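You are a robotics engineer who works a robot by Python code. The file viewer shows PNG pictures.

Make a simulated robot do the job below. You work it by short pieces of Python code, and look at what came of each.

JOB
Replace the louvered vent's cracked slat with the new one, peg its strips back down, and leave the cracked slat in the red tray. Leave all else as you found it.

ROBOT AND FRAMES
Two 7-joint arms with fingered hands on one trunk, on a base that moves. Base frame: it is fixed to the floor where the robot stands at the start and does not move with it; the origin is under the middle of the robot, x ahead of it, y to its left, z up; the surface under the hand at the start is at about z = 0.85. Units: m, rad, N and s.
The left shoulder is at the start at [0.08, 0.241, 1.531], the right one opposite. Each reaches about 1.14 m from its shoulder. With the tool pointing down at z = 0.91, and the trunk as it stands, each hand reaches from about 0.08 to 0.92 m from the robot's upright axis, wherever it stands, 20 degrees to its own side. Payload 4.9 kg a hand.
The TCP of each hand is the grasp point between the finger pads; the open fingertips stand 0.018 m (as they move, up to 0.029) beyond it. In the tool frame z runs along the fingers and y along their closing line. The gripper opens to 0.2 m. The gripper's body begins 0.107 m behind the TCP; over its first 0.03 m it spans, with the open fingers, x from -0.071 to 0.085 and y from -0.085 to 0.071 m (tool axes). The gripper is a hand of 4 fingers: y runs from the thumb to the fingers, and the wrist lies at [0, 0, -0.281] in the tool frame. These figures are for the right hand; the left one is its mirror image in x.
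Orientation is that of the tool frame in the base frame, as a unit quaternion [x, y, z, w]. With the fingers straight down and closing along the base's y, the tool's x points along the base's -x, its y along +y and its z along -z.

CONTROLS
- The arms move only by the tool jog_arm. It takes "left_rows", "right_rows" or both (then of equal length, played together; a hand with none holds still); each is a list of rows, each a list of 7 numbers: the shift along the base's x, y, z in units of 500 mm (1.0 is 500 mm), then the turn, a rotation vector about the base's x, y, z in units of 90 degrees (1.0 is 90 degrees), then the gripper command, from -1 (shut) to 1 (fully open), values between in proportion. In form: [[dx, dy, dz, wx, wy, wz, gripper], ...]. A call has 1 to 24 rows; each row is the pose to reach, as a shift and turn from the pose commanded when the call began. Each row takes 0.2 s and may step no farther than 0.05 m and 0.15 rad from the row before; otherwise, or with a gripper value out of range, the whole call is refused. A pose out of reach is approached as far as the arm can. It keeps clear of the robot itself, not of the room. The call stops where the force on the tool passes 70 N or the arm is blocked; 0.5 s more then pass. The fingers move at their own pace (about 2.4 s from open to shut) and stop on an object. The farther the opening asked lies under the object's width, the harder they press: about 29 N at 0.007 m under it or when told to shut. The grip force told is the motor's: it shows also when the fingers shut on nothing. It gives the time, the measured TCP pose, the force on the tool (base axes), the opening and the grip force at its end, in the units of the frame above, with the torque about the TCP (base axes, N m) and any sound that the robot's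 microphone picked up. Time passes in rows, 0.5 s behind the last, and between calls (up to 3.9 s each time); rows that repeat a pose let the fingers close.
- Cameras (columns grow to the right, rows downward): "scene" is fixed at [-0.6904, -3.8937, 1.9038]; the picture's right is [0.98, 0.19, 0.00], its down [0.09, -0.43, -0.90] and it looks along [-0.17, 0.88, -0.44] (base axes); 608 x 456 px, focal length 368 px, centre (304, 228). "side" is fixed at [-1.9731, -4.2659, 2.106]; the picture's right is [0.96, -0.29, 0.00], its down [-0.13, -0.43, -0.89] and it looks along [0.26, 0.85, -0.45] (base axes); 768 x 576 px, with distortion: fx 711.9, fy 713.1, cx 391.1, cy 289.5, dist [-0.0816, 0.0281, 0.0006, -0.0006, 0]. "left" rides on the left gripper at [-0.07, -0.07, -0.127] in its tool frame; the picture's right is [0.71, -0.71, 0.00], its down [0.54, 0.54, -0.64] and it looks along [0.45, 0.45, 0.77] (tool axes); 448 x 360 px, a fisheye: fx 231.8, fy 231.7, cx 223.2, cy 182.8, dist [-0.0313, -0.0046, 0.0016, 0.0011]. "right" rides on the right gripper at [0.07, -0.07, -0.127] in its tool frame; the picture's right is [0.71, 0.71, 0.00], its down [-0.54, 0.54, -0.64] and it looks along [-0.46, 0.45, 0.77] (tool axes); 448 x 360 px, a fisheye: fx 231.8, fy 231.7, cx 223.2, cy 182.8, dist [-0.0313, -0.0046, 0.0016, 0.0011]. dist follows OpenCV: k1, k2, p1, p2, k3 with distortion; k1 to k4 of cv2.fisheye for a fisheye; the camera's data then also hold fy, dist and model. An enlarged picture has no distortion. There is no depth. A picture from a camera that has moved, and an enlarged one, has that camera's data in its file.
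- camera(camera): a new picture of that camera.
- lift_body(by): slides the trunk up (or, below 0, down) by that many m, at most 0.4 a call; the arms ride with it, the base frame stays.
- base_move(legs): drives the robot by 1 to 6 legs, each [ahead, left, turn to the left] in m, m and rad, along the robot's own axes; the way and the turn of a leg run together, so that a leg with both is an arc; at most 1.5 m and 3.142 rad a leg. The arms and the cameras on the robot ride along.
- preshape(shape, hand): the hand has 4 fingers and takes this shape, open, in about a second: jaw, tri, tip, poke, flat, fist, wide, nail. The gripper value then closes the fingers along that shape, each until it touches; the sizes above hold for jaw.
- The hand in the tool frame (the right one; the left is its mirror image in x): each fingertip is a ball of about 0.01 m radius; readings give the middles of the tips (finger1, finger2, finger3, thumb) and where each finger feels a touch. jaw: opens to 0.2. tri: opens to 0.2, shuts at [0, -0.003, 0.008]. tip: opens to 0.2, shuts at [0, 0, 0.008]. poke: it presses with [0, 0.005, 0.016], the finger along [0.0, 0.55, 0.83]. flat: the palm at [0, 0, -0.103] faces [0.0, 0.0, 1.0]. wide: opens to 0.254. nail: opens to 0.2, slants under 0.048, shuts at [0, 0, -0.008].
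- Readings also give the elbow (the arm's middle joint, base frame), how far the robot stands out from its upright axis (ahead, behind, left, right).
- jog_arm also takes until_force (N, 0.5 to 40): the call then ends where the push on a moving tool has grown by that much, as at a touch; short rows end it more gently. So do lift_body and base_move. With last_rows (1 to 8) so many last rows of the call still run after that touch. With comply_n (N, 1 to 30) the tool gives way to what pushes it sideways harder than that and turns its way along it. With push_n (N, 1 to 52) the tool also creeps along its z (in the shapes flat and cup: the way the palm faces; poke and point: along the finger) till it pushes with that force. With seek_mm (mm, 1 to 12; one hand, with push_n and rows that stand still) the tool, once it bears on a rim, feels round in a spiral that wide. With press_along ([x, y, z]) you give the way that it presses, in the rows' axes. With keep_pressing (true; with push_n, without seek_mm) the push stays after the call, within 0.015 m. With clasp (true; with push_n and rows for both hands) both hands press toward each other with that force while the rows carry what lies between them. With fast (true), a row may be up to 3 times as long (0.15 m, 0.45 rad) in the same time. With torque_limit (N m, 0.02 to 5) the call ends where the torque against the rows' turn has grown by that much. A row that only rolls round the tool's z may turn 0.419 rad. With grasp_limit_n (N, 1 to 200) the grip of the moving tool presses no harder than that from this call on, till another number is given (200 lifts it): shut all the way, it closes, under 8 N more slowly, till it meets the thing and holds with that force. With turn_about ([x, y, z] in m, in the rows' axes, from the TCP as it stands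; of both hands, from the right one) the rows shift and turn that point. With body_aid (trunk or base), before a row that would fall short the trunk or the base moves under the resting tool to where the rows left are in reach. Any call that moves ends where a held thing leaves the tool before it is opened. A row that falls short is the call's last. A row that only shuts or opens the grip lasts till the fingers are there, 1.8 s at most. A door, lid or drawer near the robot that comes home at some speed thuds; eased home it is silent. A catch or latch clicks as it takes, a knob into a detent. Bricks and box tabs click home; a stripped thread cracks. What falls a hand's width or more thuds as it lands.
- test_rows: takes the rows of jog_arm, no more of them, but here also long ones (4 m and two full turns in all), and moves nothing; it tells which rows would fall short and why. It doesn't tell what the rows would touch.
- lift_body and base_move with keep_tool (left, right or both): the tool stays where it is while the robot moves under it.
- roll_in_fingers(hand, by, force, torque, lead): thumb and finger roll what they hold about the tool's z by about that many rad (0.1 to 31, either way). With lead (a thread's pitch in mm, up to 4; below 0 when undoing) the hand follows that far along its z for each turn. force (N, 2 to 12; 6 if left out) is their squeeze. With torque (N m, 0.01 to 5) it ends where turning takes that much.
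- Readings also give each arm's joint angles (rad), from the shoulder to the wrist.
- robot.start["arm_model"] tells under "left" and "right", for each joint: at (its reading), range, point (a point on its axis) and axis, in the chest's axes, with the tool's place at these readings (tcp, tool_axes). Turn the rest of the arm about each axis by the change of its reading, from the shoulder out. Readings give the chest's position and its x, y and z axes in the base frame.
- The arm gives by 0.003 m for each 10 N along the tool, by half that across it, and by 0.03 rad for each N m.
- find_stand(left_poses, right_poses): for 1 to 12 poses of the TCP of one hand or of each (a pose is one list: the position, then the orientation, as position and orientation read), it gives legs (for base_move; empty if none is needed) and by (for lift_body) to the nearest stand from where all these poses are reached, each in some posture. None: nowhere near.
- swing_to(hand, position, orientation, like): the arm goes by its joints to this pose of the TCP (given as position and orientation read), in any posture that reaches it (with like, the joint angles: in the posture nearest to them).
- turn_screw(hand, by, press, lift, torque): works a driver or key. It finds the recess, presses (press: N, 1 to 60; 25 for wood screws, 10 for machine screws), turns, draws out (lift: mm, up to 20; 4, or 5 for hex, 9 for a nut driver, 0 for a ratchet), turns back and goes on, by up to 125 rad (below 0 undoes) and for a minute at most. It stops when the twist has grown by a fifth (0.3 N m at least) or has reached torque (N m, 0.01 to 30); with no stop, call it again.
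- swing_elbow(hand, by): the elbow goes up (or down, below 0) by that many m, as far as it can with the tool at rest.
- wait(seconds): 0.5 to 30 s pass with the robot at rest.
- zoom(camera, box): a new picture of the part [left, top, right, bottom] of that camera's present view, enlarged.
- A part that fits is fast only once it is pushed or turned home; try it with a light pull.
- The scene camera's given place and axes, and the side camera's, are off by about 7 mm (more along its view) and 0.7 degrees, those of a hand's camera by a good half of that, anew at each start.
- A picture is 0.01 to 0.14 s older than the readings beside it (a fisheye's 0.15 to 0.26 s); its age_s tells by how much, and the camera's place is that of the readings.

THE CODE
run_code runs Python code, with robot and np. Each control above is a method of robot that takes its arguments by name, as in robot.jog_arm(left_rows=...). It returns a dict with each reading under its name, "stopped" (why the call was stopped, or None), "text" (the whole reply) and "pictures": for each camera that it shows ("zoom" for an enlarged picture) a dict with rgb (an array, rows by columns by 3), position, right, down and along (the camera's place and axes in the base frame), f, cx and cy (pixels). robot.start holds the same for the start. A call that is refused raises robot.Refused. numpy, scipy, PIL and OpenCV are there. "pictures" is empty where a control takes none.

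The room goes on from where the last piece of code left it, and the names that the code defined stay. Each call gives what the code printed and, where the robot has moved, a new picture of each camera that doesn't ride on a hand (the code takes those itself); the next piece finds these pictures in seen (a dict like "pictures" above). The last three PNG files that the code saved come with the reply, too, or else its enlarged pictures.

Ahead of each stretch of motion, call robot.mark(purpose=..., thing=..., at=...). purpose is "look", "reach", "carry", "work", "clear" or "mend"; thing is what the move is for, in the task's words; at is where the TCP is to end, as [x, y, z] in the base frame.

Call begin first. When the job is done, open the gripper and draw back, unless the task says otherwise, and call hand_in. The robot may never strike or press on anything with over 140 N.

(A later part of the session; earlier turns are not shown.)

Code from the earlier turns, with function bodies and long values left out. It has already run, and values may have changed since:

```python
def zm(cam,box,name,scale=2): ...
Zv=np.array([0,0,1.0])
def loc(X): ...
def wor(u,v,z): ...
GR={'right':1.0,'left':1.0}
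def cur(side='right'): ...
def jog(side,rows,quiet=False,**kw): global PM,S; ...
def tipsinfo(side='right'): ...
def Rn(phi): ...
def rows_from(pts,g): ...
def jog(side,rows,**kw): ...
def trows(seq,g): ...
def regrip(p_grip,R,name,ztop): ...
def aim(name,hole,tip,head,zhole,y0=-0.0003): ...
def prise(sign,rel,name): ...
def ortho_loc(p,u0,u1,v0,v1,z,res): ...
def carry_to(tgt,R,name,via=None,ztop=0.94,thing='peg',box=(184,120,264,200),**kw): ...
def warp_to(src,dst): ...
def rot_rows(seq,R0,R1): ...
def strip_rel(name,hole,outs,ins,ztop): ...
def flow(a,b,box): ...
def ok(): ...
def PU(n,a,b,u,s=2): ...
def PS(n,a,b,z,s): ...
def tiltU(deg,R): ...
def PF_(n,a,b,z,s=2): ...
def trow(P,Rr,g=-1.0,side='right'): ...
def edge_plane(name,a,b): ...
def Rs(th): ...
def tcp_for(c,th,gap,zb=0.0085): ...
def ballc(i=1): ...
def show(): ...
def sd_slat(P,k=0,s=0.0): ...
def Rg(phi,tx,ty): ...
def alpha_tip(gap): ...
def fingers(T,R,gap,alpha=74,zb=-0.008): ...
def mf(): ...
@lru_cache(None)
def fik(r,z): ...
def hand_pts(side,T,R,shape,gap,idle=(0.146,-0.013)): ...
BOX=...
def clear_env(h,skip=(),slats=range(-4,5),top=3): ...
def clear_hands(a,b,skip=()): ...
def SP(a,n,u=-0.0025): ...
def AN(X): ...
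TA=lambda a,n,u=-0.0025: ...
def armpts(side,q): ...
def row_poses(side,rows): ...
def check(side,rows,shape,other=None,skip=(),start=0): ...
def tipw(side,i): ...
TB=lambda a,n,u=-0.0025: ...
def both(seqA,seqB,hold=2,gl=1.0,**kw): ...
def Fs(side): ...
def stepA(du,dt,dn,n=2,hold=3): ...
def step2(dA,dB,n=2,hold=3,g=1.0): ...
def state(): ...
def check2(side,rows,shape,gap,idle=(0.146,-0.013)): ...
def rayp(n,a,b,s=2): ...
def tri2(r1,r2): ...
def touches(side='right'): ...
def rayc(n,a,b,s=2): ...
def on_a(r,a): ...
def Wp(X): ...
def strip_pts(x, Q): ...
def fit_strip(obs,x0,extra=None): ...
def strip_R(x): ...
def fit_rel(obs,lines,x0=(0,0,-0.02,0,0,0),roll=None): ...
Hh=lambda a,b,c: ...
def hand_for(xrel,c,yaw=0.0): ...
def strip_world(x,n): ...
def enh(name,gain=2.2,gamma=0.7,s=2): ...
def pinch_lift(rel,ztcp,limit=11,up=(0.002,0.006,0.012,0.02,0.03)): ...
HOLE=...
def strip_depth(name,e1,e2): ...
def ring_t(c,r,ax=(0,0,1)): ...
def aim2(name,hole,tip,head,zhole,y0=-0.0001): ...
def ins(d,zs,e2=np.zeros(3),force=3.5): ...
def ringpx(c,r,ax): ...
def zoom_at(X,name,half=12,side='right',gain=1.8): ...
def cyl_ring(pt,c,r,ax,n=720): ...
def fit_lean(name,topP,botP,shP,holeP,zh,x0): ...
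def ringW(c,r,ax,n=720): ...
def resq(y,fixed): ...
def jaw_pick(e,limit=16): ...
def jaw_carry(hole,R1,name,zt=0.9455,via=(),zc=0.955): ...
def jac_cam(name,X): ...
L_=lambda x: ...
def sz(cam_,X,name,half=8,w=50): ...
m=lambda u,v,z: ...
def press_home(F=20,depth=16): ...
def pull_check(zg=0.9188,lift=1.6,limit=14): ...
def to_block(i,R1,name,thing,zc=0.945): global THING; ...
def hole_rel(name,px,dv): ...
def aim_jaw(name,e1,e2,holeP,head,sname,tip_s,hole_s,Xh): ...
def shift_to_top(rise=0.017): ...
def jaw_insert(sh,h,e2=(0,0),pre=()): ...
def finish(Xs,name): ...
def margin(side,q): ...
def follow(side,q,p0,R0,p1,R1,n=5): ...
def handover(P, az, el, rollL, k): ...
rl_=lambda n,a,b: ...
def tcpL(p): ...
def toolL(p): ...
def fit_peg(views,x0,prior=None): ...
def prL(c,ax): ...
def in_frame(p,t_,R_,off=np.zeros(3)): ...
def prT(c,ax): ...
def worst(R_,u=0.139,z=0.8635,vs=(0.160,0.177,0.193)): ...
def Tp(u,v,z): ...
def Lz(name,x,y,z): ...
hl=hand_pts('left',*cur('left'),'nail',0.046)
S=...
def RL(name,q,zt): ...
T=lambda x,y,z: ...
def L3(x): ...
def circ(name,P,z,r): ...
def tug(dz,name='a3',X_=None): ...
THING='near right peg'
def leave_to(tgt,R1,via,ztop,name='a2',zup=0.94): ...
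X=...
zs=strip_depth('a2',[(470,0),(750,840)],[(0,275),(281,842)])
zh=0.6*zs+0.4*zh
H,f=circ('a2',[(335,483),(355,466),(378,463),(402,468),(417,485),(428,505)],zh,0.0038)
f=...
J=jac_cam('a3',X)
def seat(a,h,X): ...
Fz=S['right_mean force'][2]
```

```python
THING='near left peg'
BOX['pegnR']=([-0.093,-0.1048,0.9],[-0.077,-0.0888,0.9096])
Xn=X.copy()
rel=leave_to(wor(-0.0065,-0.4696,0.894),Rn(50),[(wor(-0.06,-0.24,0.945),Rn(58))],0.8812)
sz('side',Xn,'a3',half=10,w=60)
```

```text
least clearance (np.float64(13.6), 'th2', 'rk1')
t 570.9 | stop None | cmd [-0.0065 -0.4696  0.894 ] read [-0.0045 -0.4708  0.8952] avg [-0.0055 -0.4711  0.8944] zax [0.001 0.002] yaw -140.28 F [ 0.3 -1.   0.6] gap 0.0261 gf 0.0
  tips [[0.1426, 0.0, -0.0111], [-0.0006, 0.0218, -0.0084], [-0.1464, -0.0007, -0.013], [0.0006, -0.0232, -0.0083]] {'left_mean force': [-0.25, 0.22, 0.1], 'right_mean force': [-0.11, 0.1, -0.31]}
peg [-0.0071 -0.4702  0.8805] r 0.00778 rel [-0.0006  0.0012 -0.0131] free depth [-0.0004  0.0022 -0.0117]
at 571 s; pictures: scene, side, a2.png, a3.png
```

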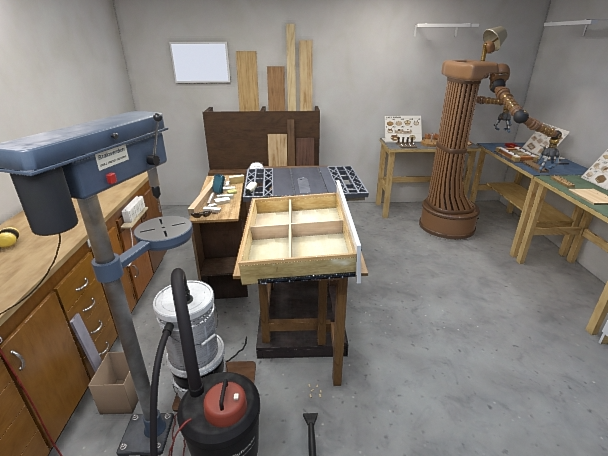

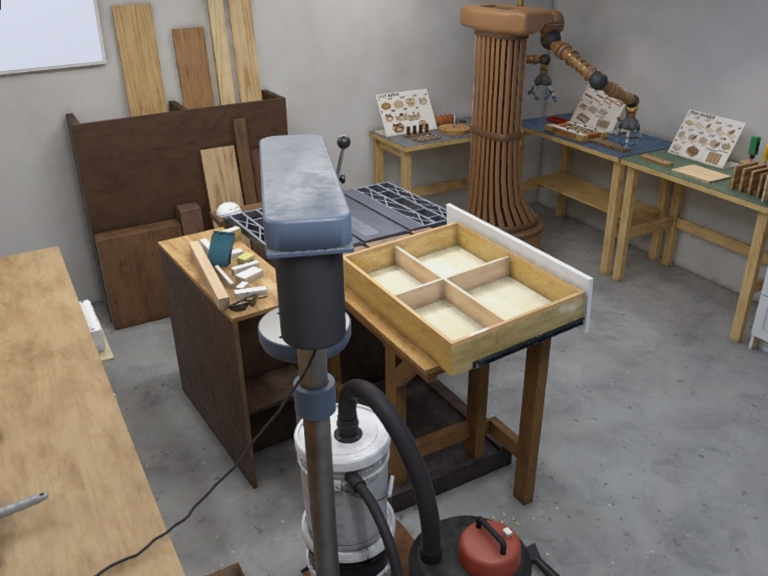

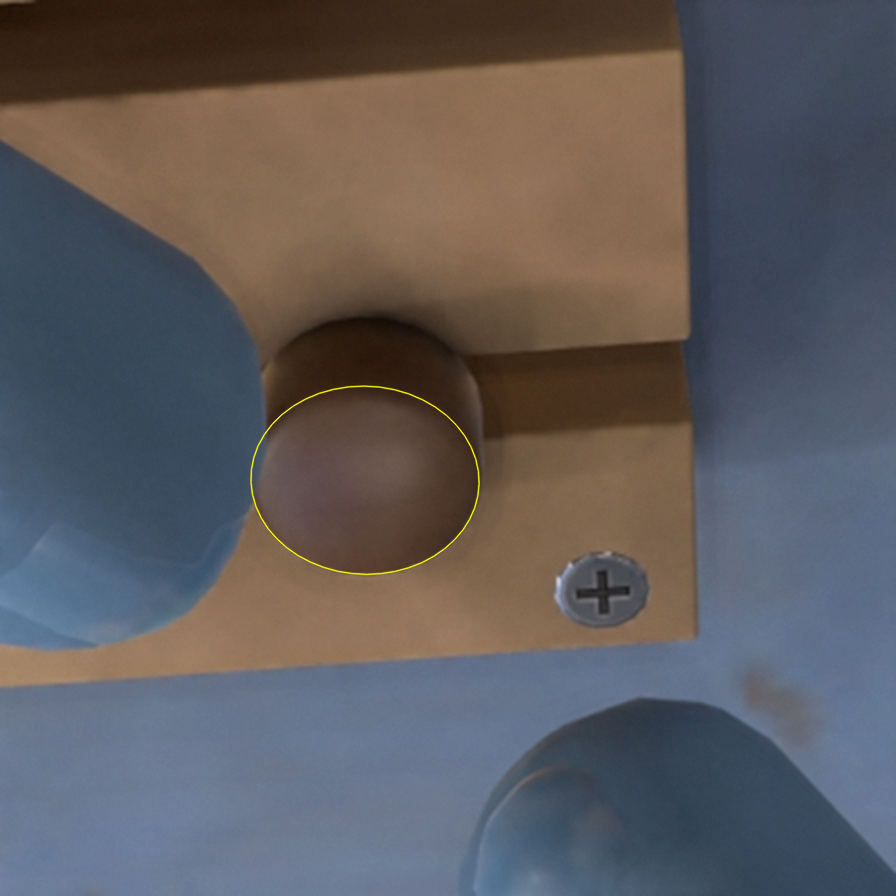

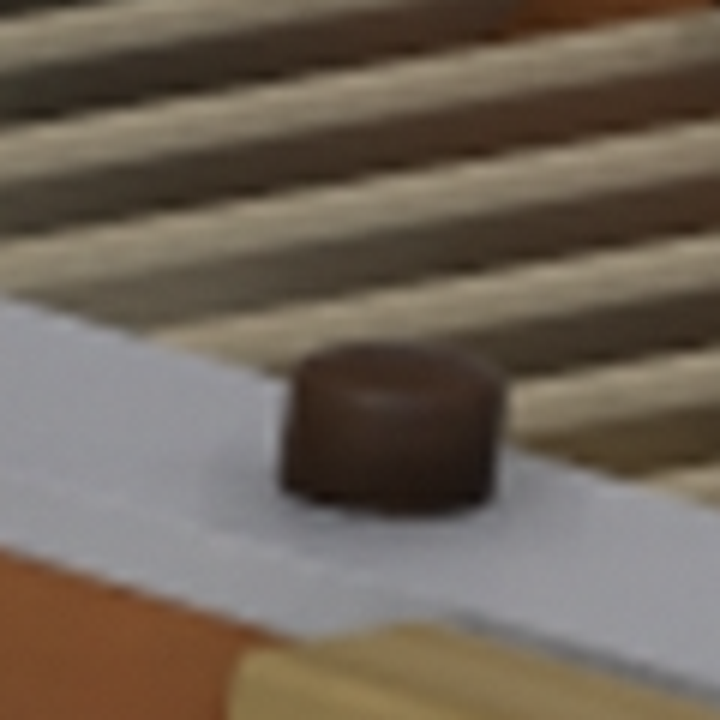

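```python
zt=0.5*(cur()[0][2]+PM[2])
A,f=circ('a2',[(254,497),(290,552),(340,572),(380,573),(440,552),(475,505),(484,470)],zt-0.8804,0.0078); print('top',(A*1e3).round(2),f)
B,f=circ('a2',[(266,365),(305,330),(365,316),(430,330),(470,368),(483,410)],zt-0.872,0.0079); print('foot',(B*1e3).round(2),f)
R=cur()[1]; c_=0.5*(A+B); rel=R.apply([c_[0]+0.0003,c_[1],0]); print(L3([c_[0],c_[1],0]))
DEST=wor(-0.0853,0.1015,0.928); R1=Rn(30)
h=hand_pts('right',wor(*HOLE['nL'],0.9035),R1,'nail',0.011,idle=(0.116,0.007))
print([(float(a),b,c) for a,b,c in clear_env(h,slats=range(-5,4),skip=('th2','f22'),top=3)],clear_hands(hand_pts('right',DEST+Zv*0.016,R1,'nail',0.011),hl))
okk=np.linalg.norm(A[:2]-B[:2])<0.001 and pinch_lift(rel,0.8778,limit=11,up=(0.002,0.007,0.014,0.024,0.036))
print(okk); zm('right',[184,110,264,190],'a1'); enh('a1',1.5)
if okk and S['right_finger_gap']>0.0085:
    del BOX['rk1']
    carry_to(DEST,R1,'a2',via=[(wor(-0.025,-0.37,0.945),Rn(47)),(wor(-0.07,-0.1,0.955),Rn(36))],ztop=0.948,thing=THING,box=(184,110,264,190)); enh('a2',1.2)
    X=wor(-0.0853,0.1015,0.912); sz('side',X,'a3',half=10,w=60)
```

```text
top [ 0.28 -1.17 13.91] [-0.01  0.18  0.06 -0.06 -0.07 -0.12  0.3 ]
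foot [ 0.53 -1.35 22.31] [ 0.19  0.02 -0.14  0.01  0.04  0.14]
[-0.5016  1.2252 -0.    ]
[(8.5, 'th1', 'cbNL'), (12.4, 'f21', 'nstrip'), (15.3, 'f21', 'slat2')] (np.float64(53.2), 'x+1', 'x-2')
t 572.1 | stop None | cmd [-0.0062 -0.469   0.8778] read [-0.0054 -0.4682  0.8773] avg [-0.0059 -0.4684  0.8779] zax [0.003 0.005] yaw -140.28 F [-0.7  0.5  0.4] gap 0.0261 gf 0.0
t 573.6 | stop None | cmd [-0.006  -0.4687  0.8779] read [-0.0054 -0.4679  0.8788] avg [-0.0057 -0.4683  0.8792] zax [0.001 0.002] yaw -140.28 F [0.3 0.9 3.5] gap 0.0095 gf 9.0
  tips [[0.1368, -0.0004, -0.0055], [0.0001, 0.0151, -0.0078], [-0.1346, -0.0002, -0.0053], [-0.0005, -0.0141, -0.0078]] {'left_mean force': [0.24, 0.06, 0.05], 'right_mean force': [-0.37, 0.25, 1.27], 'right_touch': [None, [-0.0019, 0.0075, 0.0004], None, [-0.0017, -0.0081, -0.0004]]}
t 575.1 | stop None | cmd [-0.006  -0.4687  0.9139] read [-0.0063 -0.4664  0.9125] avg [-0.0067 -0.4673  0.9131] zax [0.003 0.003] yaw -140.28 F [ 0.1 -0.3 -0.7] gap 0.0085 gf 11.3
  tips [[0.1143, 0.0002, 0.0071], [-0.0001, 0.0142, -0.0078], [-0.1159, 0.0, 0.0058], [-0.0005, -0.0141, -0.0078]] {'right_touch': [None, [-0.0018, 0.0083, 0.0002], None, [-0.0024, -0.0084, -0.0004]]}
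True
at 575 s; pictures: scene, side, a1.png
```

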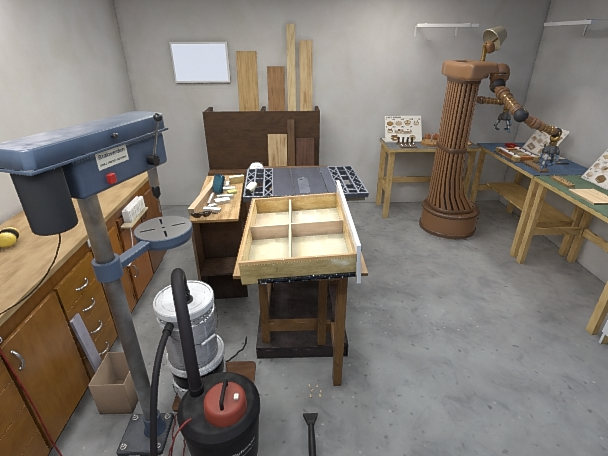

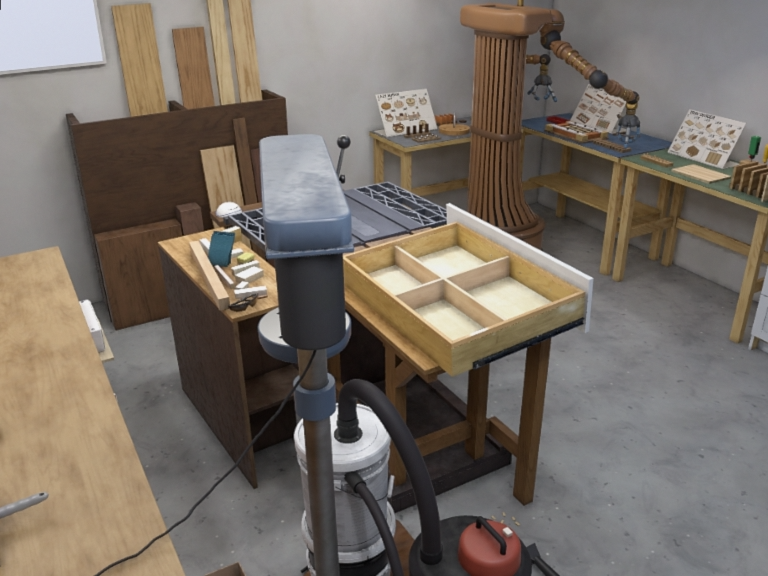

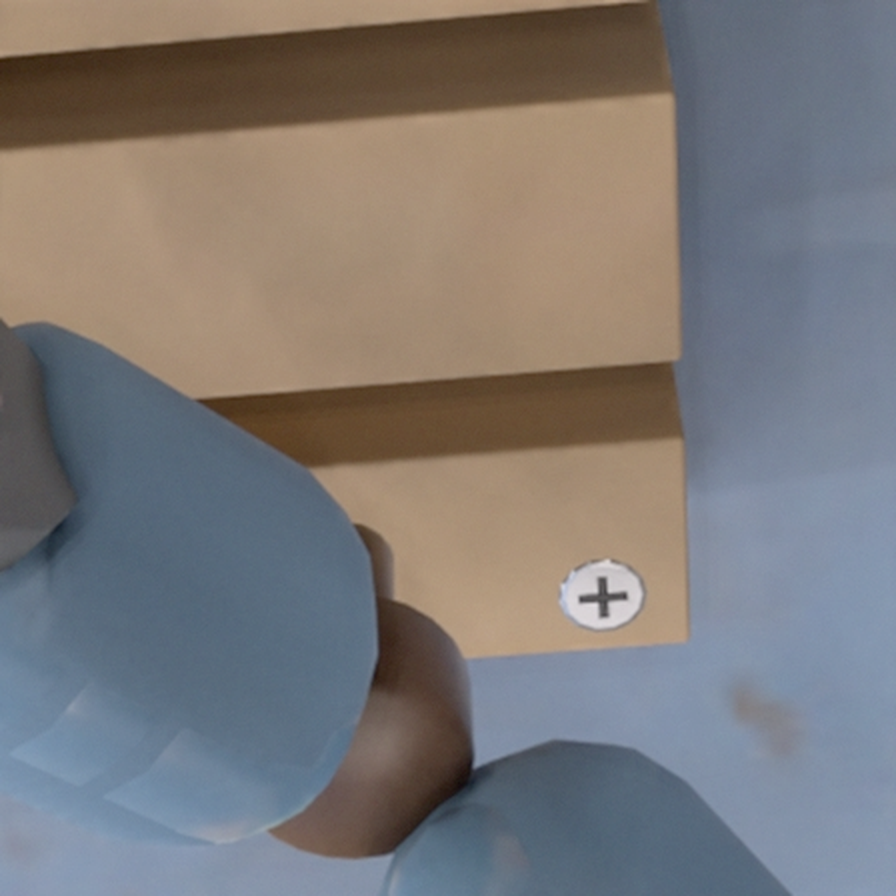

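```python
del BOX['rk1']
DEST=wor(-0.0853+0.0009,0.1018+0.0016,0.928)
carry_to(DEST,R1,'a2',via=[(wor(-0.025,-0.38,0.943),Rn(47)),(wor(-0.06,-0.15,0.952),Rn(38))],ztop=0.946,thing=THING,box=(184,110,264,190)); enh('a2',1.2)
X=wor(-0.0853,0.1018,0.912); sz('side',X,'a3',half=10,w=60)
```

```text
t 580.1 | stop None | cmd [-0.0844  0.1034  0.928 ] read [-0.0838  0.1023  0.9273] avg [-0.0838  0.1019  0.928 ] zax [0.    0.004] yaw -120.09 F [ 0.5 -0.2 -0.9] gap 0.0092 gf 4.7
  tips [[0.1199, -0.0001, 0.0041], [-0.0001, 0.0142, -0.0078], [-0.1199, -0.0001, 0.0039], [-0.0005, -0.0141, -0.0078]] {'left_mean force': [0.15, 0.05, -0.06], 'right_mean force': [0.29, -0.16, -0.05], 'right_touch': [None, [-0.0016, 0.0079, 0.001], None, [-0.0024, -0.0076, 0.0001]]}
at 580 s; pictures: scene, side, a2.png, a3.png
```

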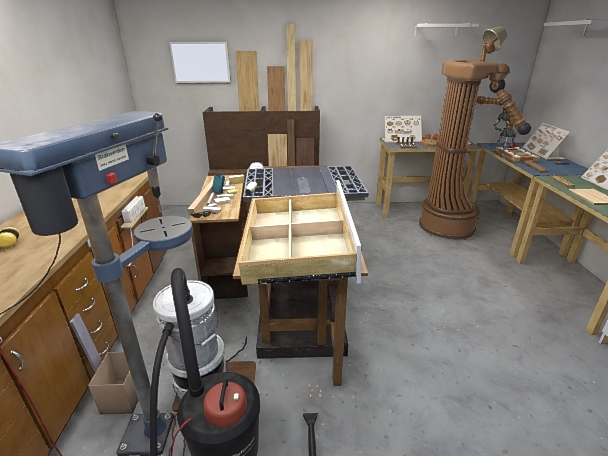

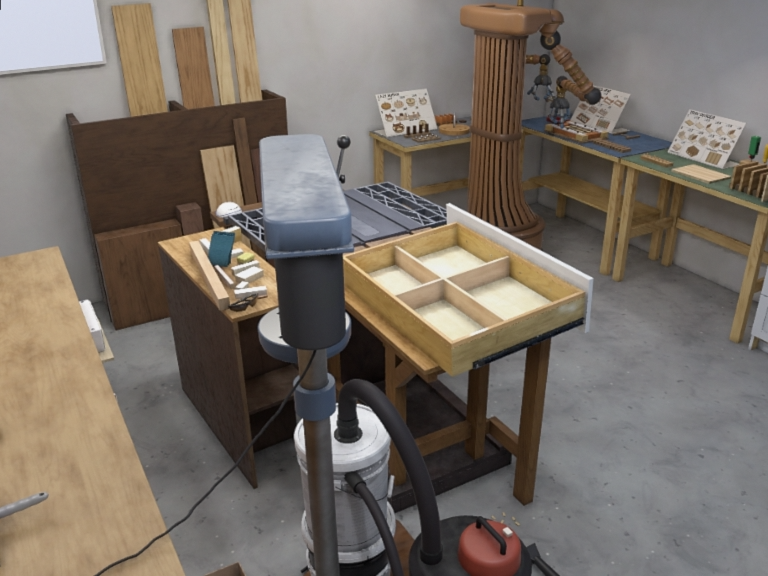

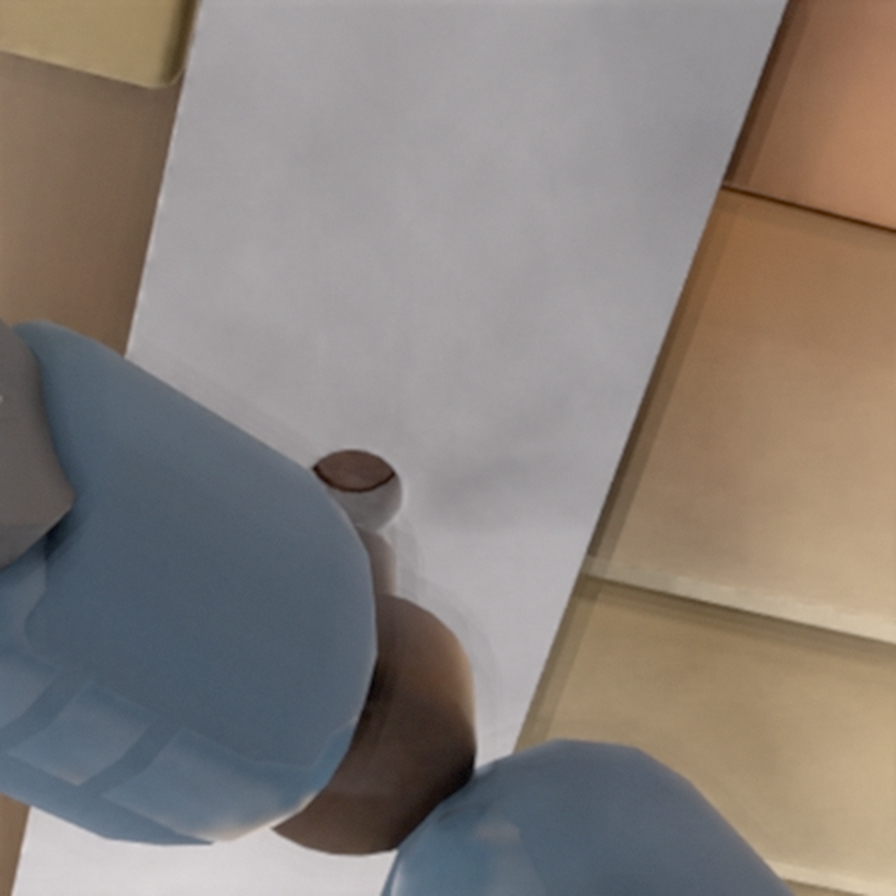

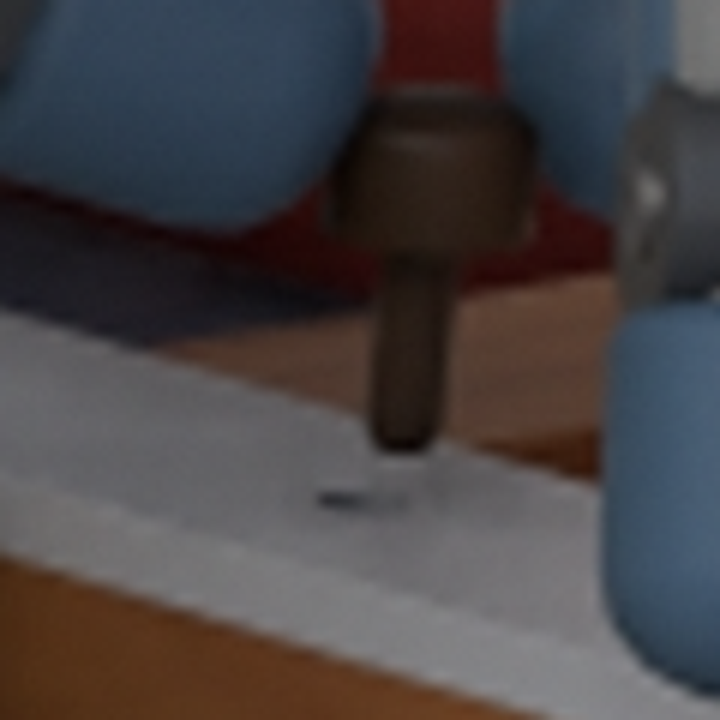

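```python
zh=0.5*(cur()[0][2]+PM[2])-0.9005
zs=strip_depth('a2',[(787,0),(515,750)],[(203,0),(126,355)]); print('depth',zs,zh); zh=0.6*zs+0.4*zh
H,f=circ('a2',[(313,467),(333,453),(357,449),(382,457),(395,472),(403,492),(393,520),(375,531)],zh,0.0038); print('hole',L3(H).round(2),(H*1e3).round(2),f)
for zt in (-0.003,-0.002,-0.001):
    Hd,f=circ('a2',[(275,829),(315,850),(360,855),(392,850),(476,750),(470,778)],zt,0.0078); print('head',zt,L3(Hd).round(2),(Hd*1e3).round(2),f)
for zt in (0.020,0.021,0.022):
    Tt,f=circ('a2',[(357,527),(380,536),(393,553),(396,568)],zt,0.003); print('tip',zt,L3(Tt).round(2),(Tt*1e3).round(2),f)
J=jac_cam('a3',X); print(J.round(2))
```

```text
depth 0.02822446114736757 0.027466458539683658
hole [ -2.07  -0.23 -27.92] [-1.24 -1.68 27.92] [-0.2  -0.09  0.05  0.07 -0.1  -0.04 -0.03 -0.15]
head -0.003 [-1.1  -0.41  3.  ] [-0.91 -0.75 -3.  ] [-0.14  0.09  0.06  0.    0.12 -0.19]
head -0.002 [-0.87 -1.26  2.  ] [-1.53 -0.13 -2.  ] [-0.1   0.1   0.05 -0.02  0.15 -0.18]
head -0.001 [-0.64 -2.11  1.  ] [-2.15  0.49 -1.  ] [-0.06  0.1   0.04 -0.04  0.19 -0.18]
tip 0.02 [ -1.6   -0.83 -20.  ] [-1.52 -0.96 20.  ] [ 0.04 -0.02 -0.05  0.06]
tip 0.021 [ -1.44  -1.48 -21.  ] [-2.   -0.51 21.  ] [ 0.05 -0.03 -0.05  0.07]
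tip 0.022 [ -1.29  -2.13 -22.  ] [-2.49 -0.05 22.  ] [ 0.05 -0.03 -0.06  0.07]
[[  9.97  -8.94   1.38]
 [ -1.58  -2.73 -13.08]]
at 580 s; pictures: none, as the robot has not moved
```

```python
seat((-0.95,1.9),4.5,X)
```

```text
t 581.2 | stop None | cmd [-0.085   0.1045  0.919 ] read [-0.0851  0.1049  0.9189] avg [-0.0853  0.1039  0.9185] zax [0.    0.004] yaw -120.15 F [ 0.1 -0.5  0.4] gap 0.0092 gf 4.5
t 583.4 | stop stopped in row 8 (right hand): the force on the tool changed by as much as was asked; the commanded pose now lies on the row's line, as far along as the tool got | cmd [-0.0852  0.1042  0.8967] read [-0.0858  0.1049  0.9069] avg [-0.0852  0.1043  0.9078] zax [0.002 0.005] yaw -119.99 F [ 1.  -0.2  4.2] gap 0.0093 gf 13.8
  tips [[0.1156, -0.0003, 0.0052], [0.0005, 0.0144, -0.0076], [-0.1155, -0.0001, 0.0059], [-0.0005, -0.0141, -0.0078]] {'right_touch': [None, [-0.0013, 0.0082, 0.0015], None, [-0.002, -0.0083, 0.0002]]}
at 583 s; pictures: scene, side, a2.png, a3.png
```

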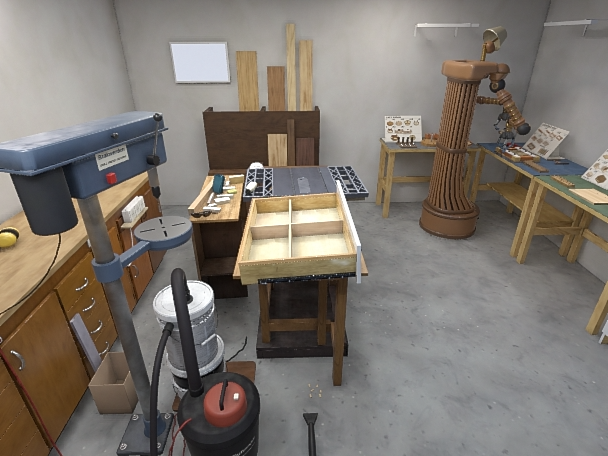

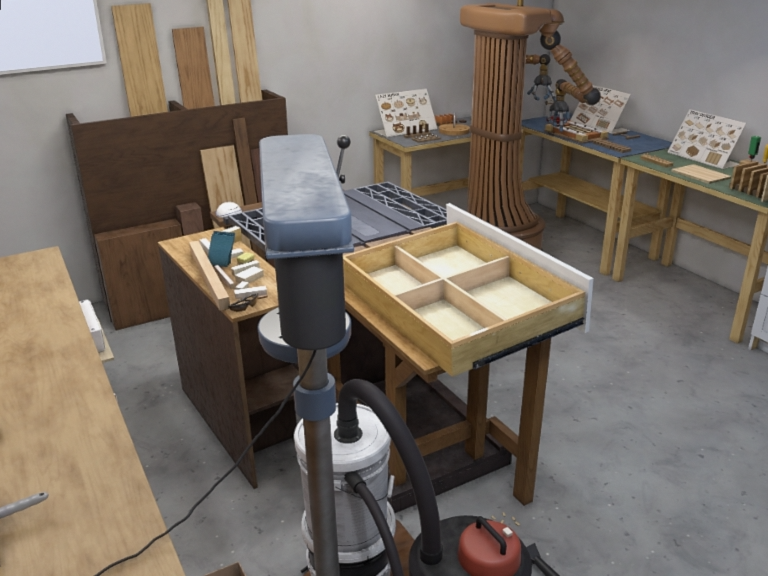

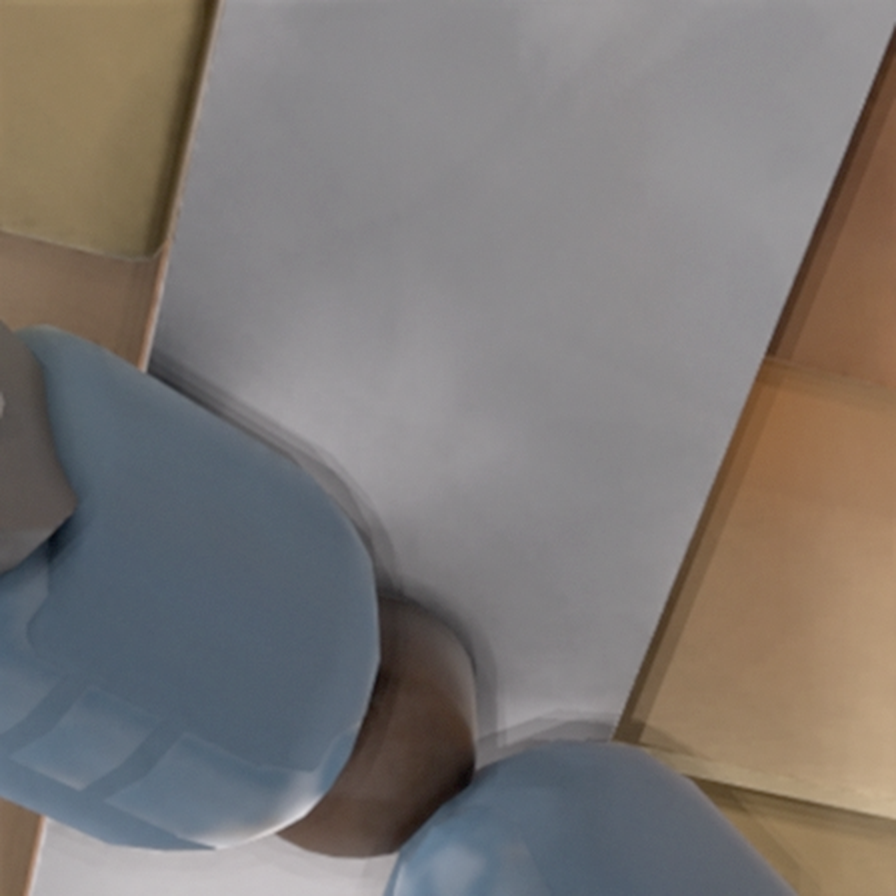

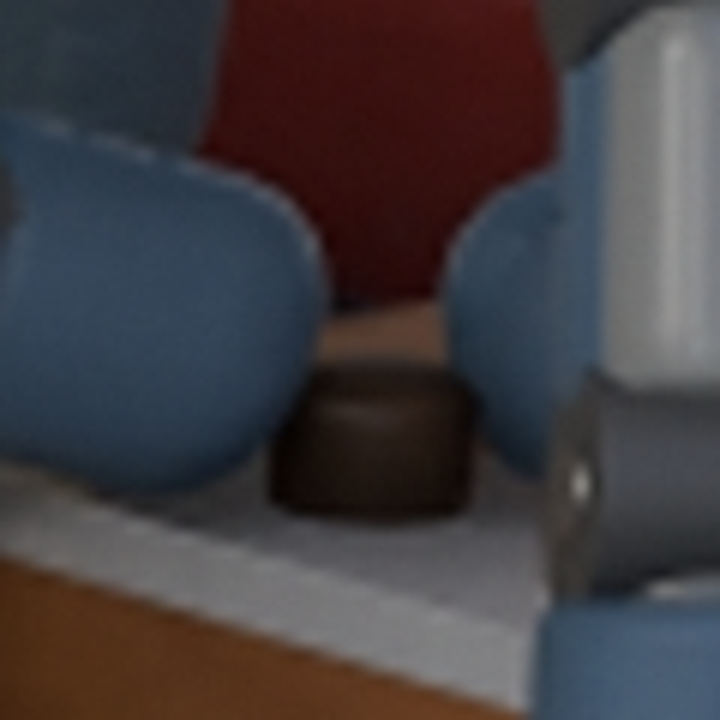

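```python
tug(2.1,'a3',X); print(S['right_mean force'])
BOX['pegnL']=([-0.093,0.0945,0.9],[-0.077,0.1105,0.9096])
for k,phis in (('fL',(-32,20,26,32,38,44,47,50,63)),('fM',(28,30,31,32,34,44,46,48,62)),('fR',(26,32,38,44))):
    for phi in phis:
        print(k,phi,[[(float(a),b,c) for a,b,c in clear_env(hand_pts('right',wor(*HOLE[k],0.9065),Rn(phi),'nail',g_,idle=idl),slats=range(-5,4),skip=('th2','f22'),top=1)] for g_,idl in ((0.011,(0.116,0.007)),(0.011,(0.13,-0.001)),(0.026,(0.146,-0.013)))])
```

```text
t 584.2 | stop None | cmd [-0.0852  0.1043  0.9099] read [-0.0857  0.1048  0.9072] avg [-0.0851  0.1042  0.9082] zax [0.002 0.005] yaw -119.99 F [ 0.1 -0.5 -1. ] gap 0.0092 gf 5.8
  tips [[0.1156, -0.0002, 0.0063], [-0.0001, 0.0134, -0.0087], [-0.1155, -0.0001, 0.0059], [-0.0005, -0.0141, -0.0078]] {'left_mean force': [0.07, -0.24, 0.15], 'right_mean force': [0.65, 0.17, -0.6], 'right_touch': [None, [-0.0018, 0.0072, 0.0004], None, [-0.0015, -0.0079, -0.0002]]}
[0.65, 0.17, -0.6]
fL -32 [[(11.2, 'f21', 'cbFL')], [(11.2, 'f21', 'cbFL')], [(10.9, 'f21', 'cbFL')]]
fL 20 [[(-4.4, 'x-2', 'slat-1')], [(8.2, 'x-2', 'slat-2')], [(15.7, 'x-2', 'slat-2')]]
fL 26 [[(-3.2, 'x-2', 'slat-1')], [(6.0, 'x-2', 'slat-1')], [(15.7, 'x-2', 'slat-2')]]
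fL 32 [[(1.1, 'x-2', 'slat-1')], [(3.7, 'x-2', 'slat-1')], [(16.4, 'th1', 'lrail')]]
fL 38 [[(0.3, 'x-2', 'slat0')], [(4.7, 'x-2', 'slat-1')], [(15.9, 'th1', 'lrail')]]
fL 44 [[(-4.3, 'x-2', 'slat0')], [(7.7, 'x-2', 'slat0')], [(14.7, 'f21', 'fstrip')]]
fL 47 [[(-3.8, 'x-2', 'slat0')], [(5.1, 'x-2', 'slat0')], [(13.7, 'th1', 'fstrip')]]
fL 50 [[(-0.8, 'x-2', 'slat0')], [(3.6, 'x-2', 'slat0')], [(12.8, 'f21', 'fstrip')]]
fL 63 [[(-3.7, 'x-2', 'slat1')], [(3.9, 'x-2', 'slat1')], [(10.1, 'f21', 'fstrip')]]
fM 28 [[(1.9, 'x-2', 'slat-5')], [(3.6, 'x-2', 'slat-5')], [(15.0, 'x-2', 'rrail')]]
fM 30 [[(2.9, 'x-2', 'slat-4')], [(3.5, 'x-2', 'slat-5')], [(15.1, 'x-2', 'rrail')]]
fM 31 [[(2.2, 'x-2', 'slat-4')], [(3.6, 'x-2', 'slat-5')], [(15.3, 'x-2', 'rrail')]]
fM 32 [[(1.5, 'x-2', 'slat-4')], [(3.8, 'x-2', 'slat-5')], [(15.5, 'x-2', 'rrail')]]
fM 34 [[(0.0, 'x-2', 'slat-4')], [(4.6, 'x-2', 'slat-5')], [(16.2, 'x-2', 'rrail')]]
fM 44 [[(-3.4, 'x-2', 'slat-4')], [(4.9, 'x-2', 'slat-4')], [(14.5, 'f21', 'fstrip')]]
fM 46 [[(-1.5, 'x-2', 'slat-4')], [(3.9, 'x-2', 'slat-4')], [(13.9, 'f21', 'fstrip')]]
fM 48 [[(0.8, 'x-2', 'slat-4')], [(3.5, 'x-2', 'slat-4')], [(13.3, 'f21', 'fstrip')]]
fM 62 [[(-1.5, 'x-2', 'slat-3')], [(3.5, 'x-2', 'slat-3')], [(10.2, 'f21', 'fstrip')]]
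fR 26 [[(12.2, 'f21', 'cbFR')], [(12.2, 'f21', 'cbFR')], [(11.5, 'f21', 'cbFR')]]
fR 32 [[(11.2, 'f21', 'cbFR')], [(11.2, 'f21', 'cbFR')], [(10.9, 'f21', 'cbFR')]]
fR 38 [[(10.8, 'f21', 'cbFR')], [(10.8, 'f21', 'cbFR')], [(10.9, 'f21', 'cbFR')]]
fR 44 [[(10.1, 'x-2', 'rrail')], [(10.8, 'f21', 'cbFR')], [(10.9, 'f21', 'cbFR')]]
at 584 s; pictures: scene, side, a3.png
```

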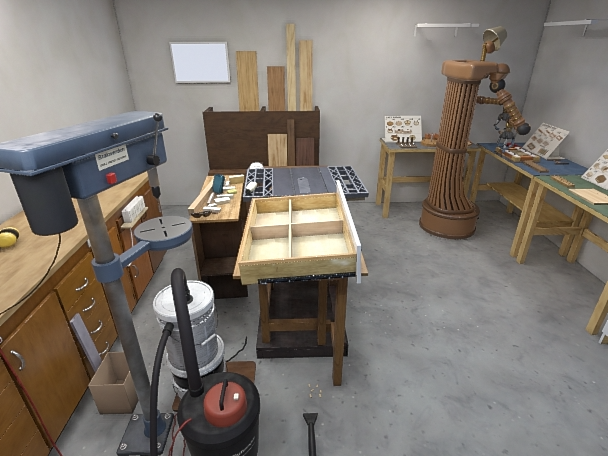

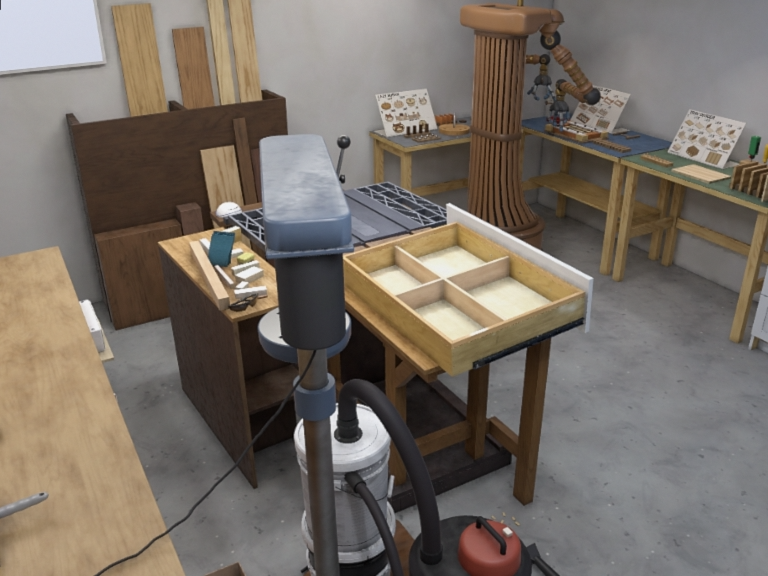

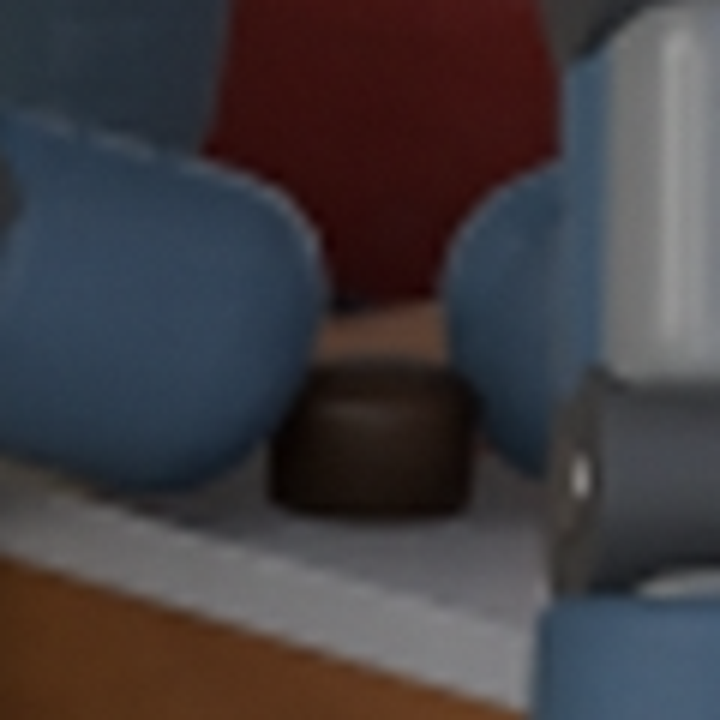

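```python
tug(0.9,'a1',X); Fz=S['right_mean force'][2]; print(Fz,loc(PM))
if Fz<-0.8 and PM[2]<0.9105:
    THING='far left peg'
    rel=leave_to(wor(*HOLE['fL'],0.922),Rn(35),[],0.9096,zup=0.936)
    sz('side',X,'a3',half=10,w=60)
```

```text
t 585.2 | stop None | cmd [-0.0851  0.1043  0.9099] read [-0.0858  0.1035  0.908 ] avg [-0.0855  0.1041  0.908 ] zax [0.002 0.005] yaw -119.99 F [-0.1  0.2 -2.9] gap 0.0081 gf 14.1
  tips [[0.1155, -0.0012, 0.0062], [-0.0001, 0.0134, -0.0087], [-0.1155, -0.0001, 0.0059], [-0.0005, -0.0141, -0.0078]] {'left_mean force': [-0.24, 0.06, -0.48], 'right_mean force': [-0.37, 0.15, -2.41], 'right_touch': [None, [-0.0013, 0.0079, 0.0004], None, [-0.0022, -0.0082, 0.0011]]}
-2.41 [-0.0855  0.1041  0.908 ]
least clearance (np.float64(13.7), 'th2', 'pegfL')
t 588.9 | stop None | cmd [0.08   0.1025 0.922 ] read [0.0805 0.1029 0.9226] avg [0.0801 0.1025 0.9226] zax [-0.003 -0.01 ] yaw -125.43 F [-0.3  0.3 -0.4] gap 0.0253 gf 0.0
  tips [[0.1457, 0.0006, -0.0134], [0.0004, 0.0231, -0.0065], [-0.1464, 0.0002, -0.0126], [-0.0006, -0.0235, -0.0071]] {'left_mean force': [-0.07, -0.2, -0.11], 'right_mean force': [0.37, 0.47, -0.49]}
peg [0.0804 0.1026 0.9097] r 0.00772 rel [ 0.0006  0.0006 -0.0129] free depth [ 0.0006  0.0008 -0.0125]
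at 589 s; pictures: scene, side, a1.png, a2.png, a3.png
```

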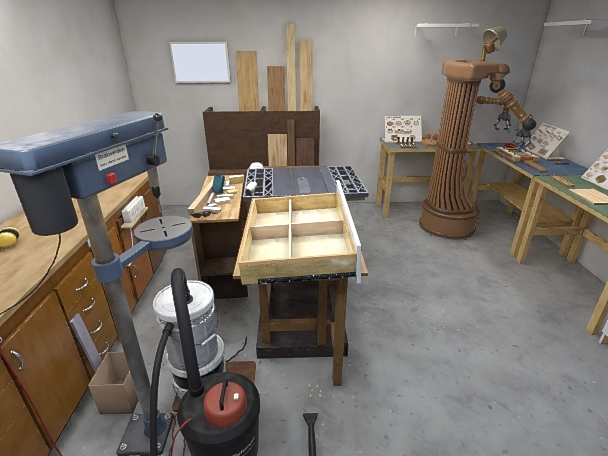

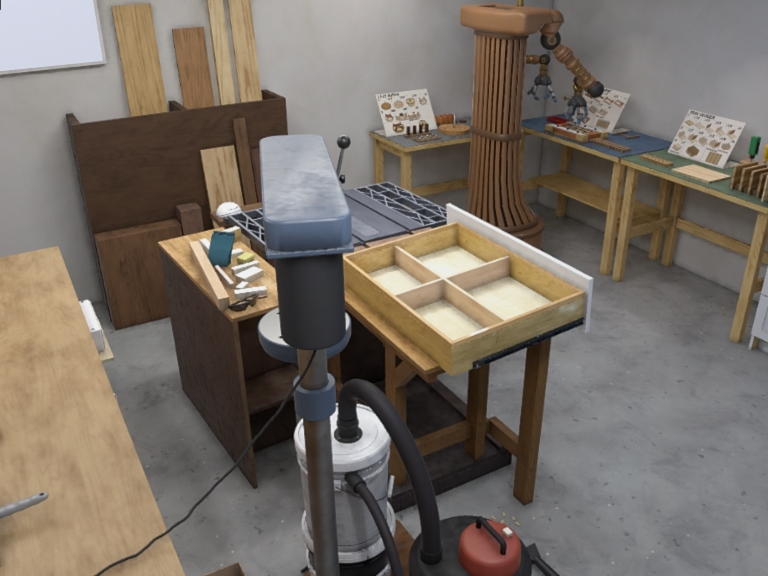

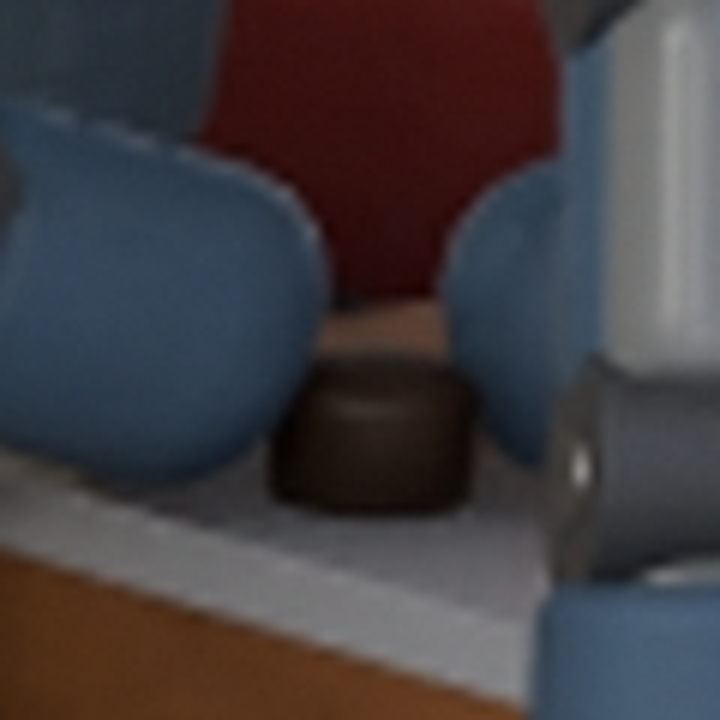

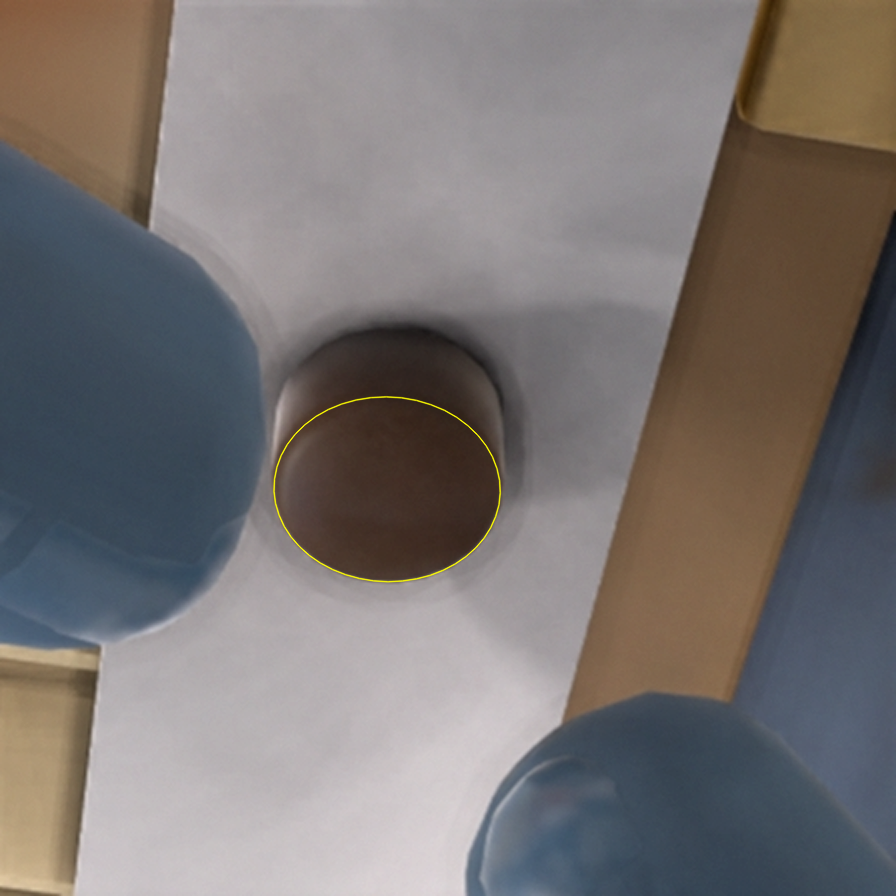

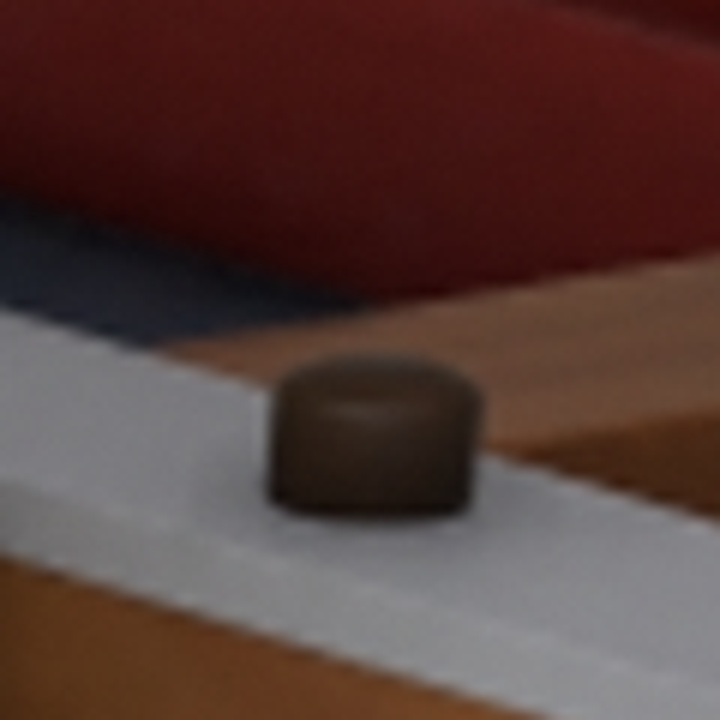

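```python
def check_peg(rel,key,dz=1.6,ztcp=0.9062):
    p,R=cur(); D=0.5*(p[2]+PM[2])-ztcp; e=np.array([rel[0],rel[1],0]); Xk=wor(*HOLE[key],0.912)
    sz('side',Xk,'b0',half=10,w=60)
    jog('right',rows_from([e*0.8-Zv*D*0.3,e-Zv*D*0.65,e-Zv*D*0.92,e-Zv*D],GR['right']),until_force=4)
    if not ok(): tipsinfo(); return None
    robot.mark(purpose='work',thing=THING,at=list(cur()[0]+Zv*dz*1e-3))
    jog('right',rows_from([np.zeros(3),np.zeros(3),m(0,0,dz*0.6),m(0,0,dz),m(0,0,dz),m(0,0,dz)],-1.0),grasp_limit_n=12); tipsinfo()
    sz('side',Xk,'a3',half=10,w=60); return S['right_mean force'][2]
print(check_peg(rel,'fL'))
```

```text
t 590.1 | stop None | cmd [0.0807 0.1031 0.9061] read [0.0812 0.1039 0.9068] avg [0.0805 0.1032 0.907 ] zax [-0.003 -0.01 ] yaw -125.43 F [ 0.1 -0.2 -0.2] gap 0.0253 gf 0.0
t 592.4 | stop None | cmd [0.0806 0.1032 0.9082] read [0.0807 0.1035 0.9068] avg [0.0811 0.103  0.9071] zax [-0.002 -0.007] yaw -125.33 F [ 0.3 -0.9  0. ] gap 0.0086 gf 10.1
  tips [[0.1289, -0.0001, 0.0], [-0.0003, 0.0147, -0.0079], [-0.1283, -0.0003, -0.0006], [0.0004, -0.0141, -0.0084]] {'left_mean force': [-0.22, -0.02, -0.19], 'right_mean force': [0.5, -0.03, 0.14], 'right_touch': [None, [0.0002, 0.0083, -0.0005], None, [-0.0008, -0.0077, 0.0002]]}
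0.14
at 592 s; pictures: scene, side, b0.png, a3.png
```

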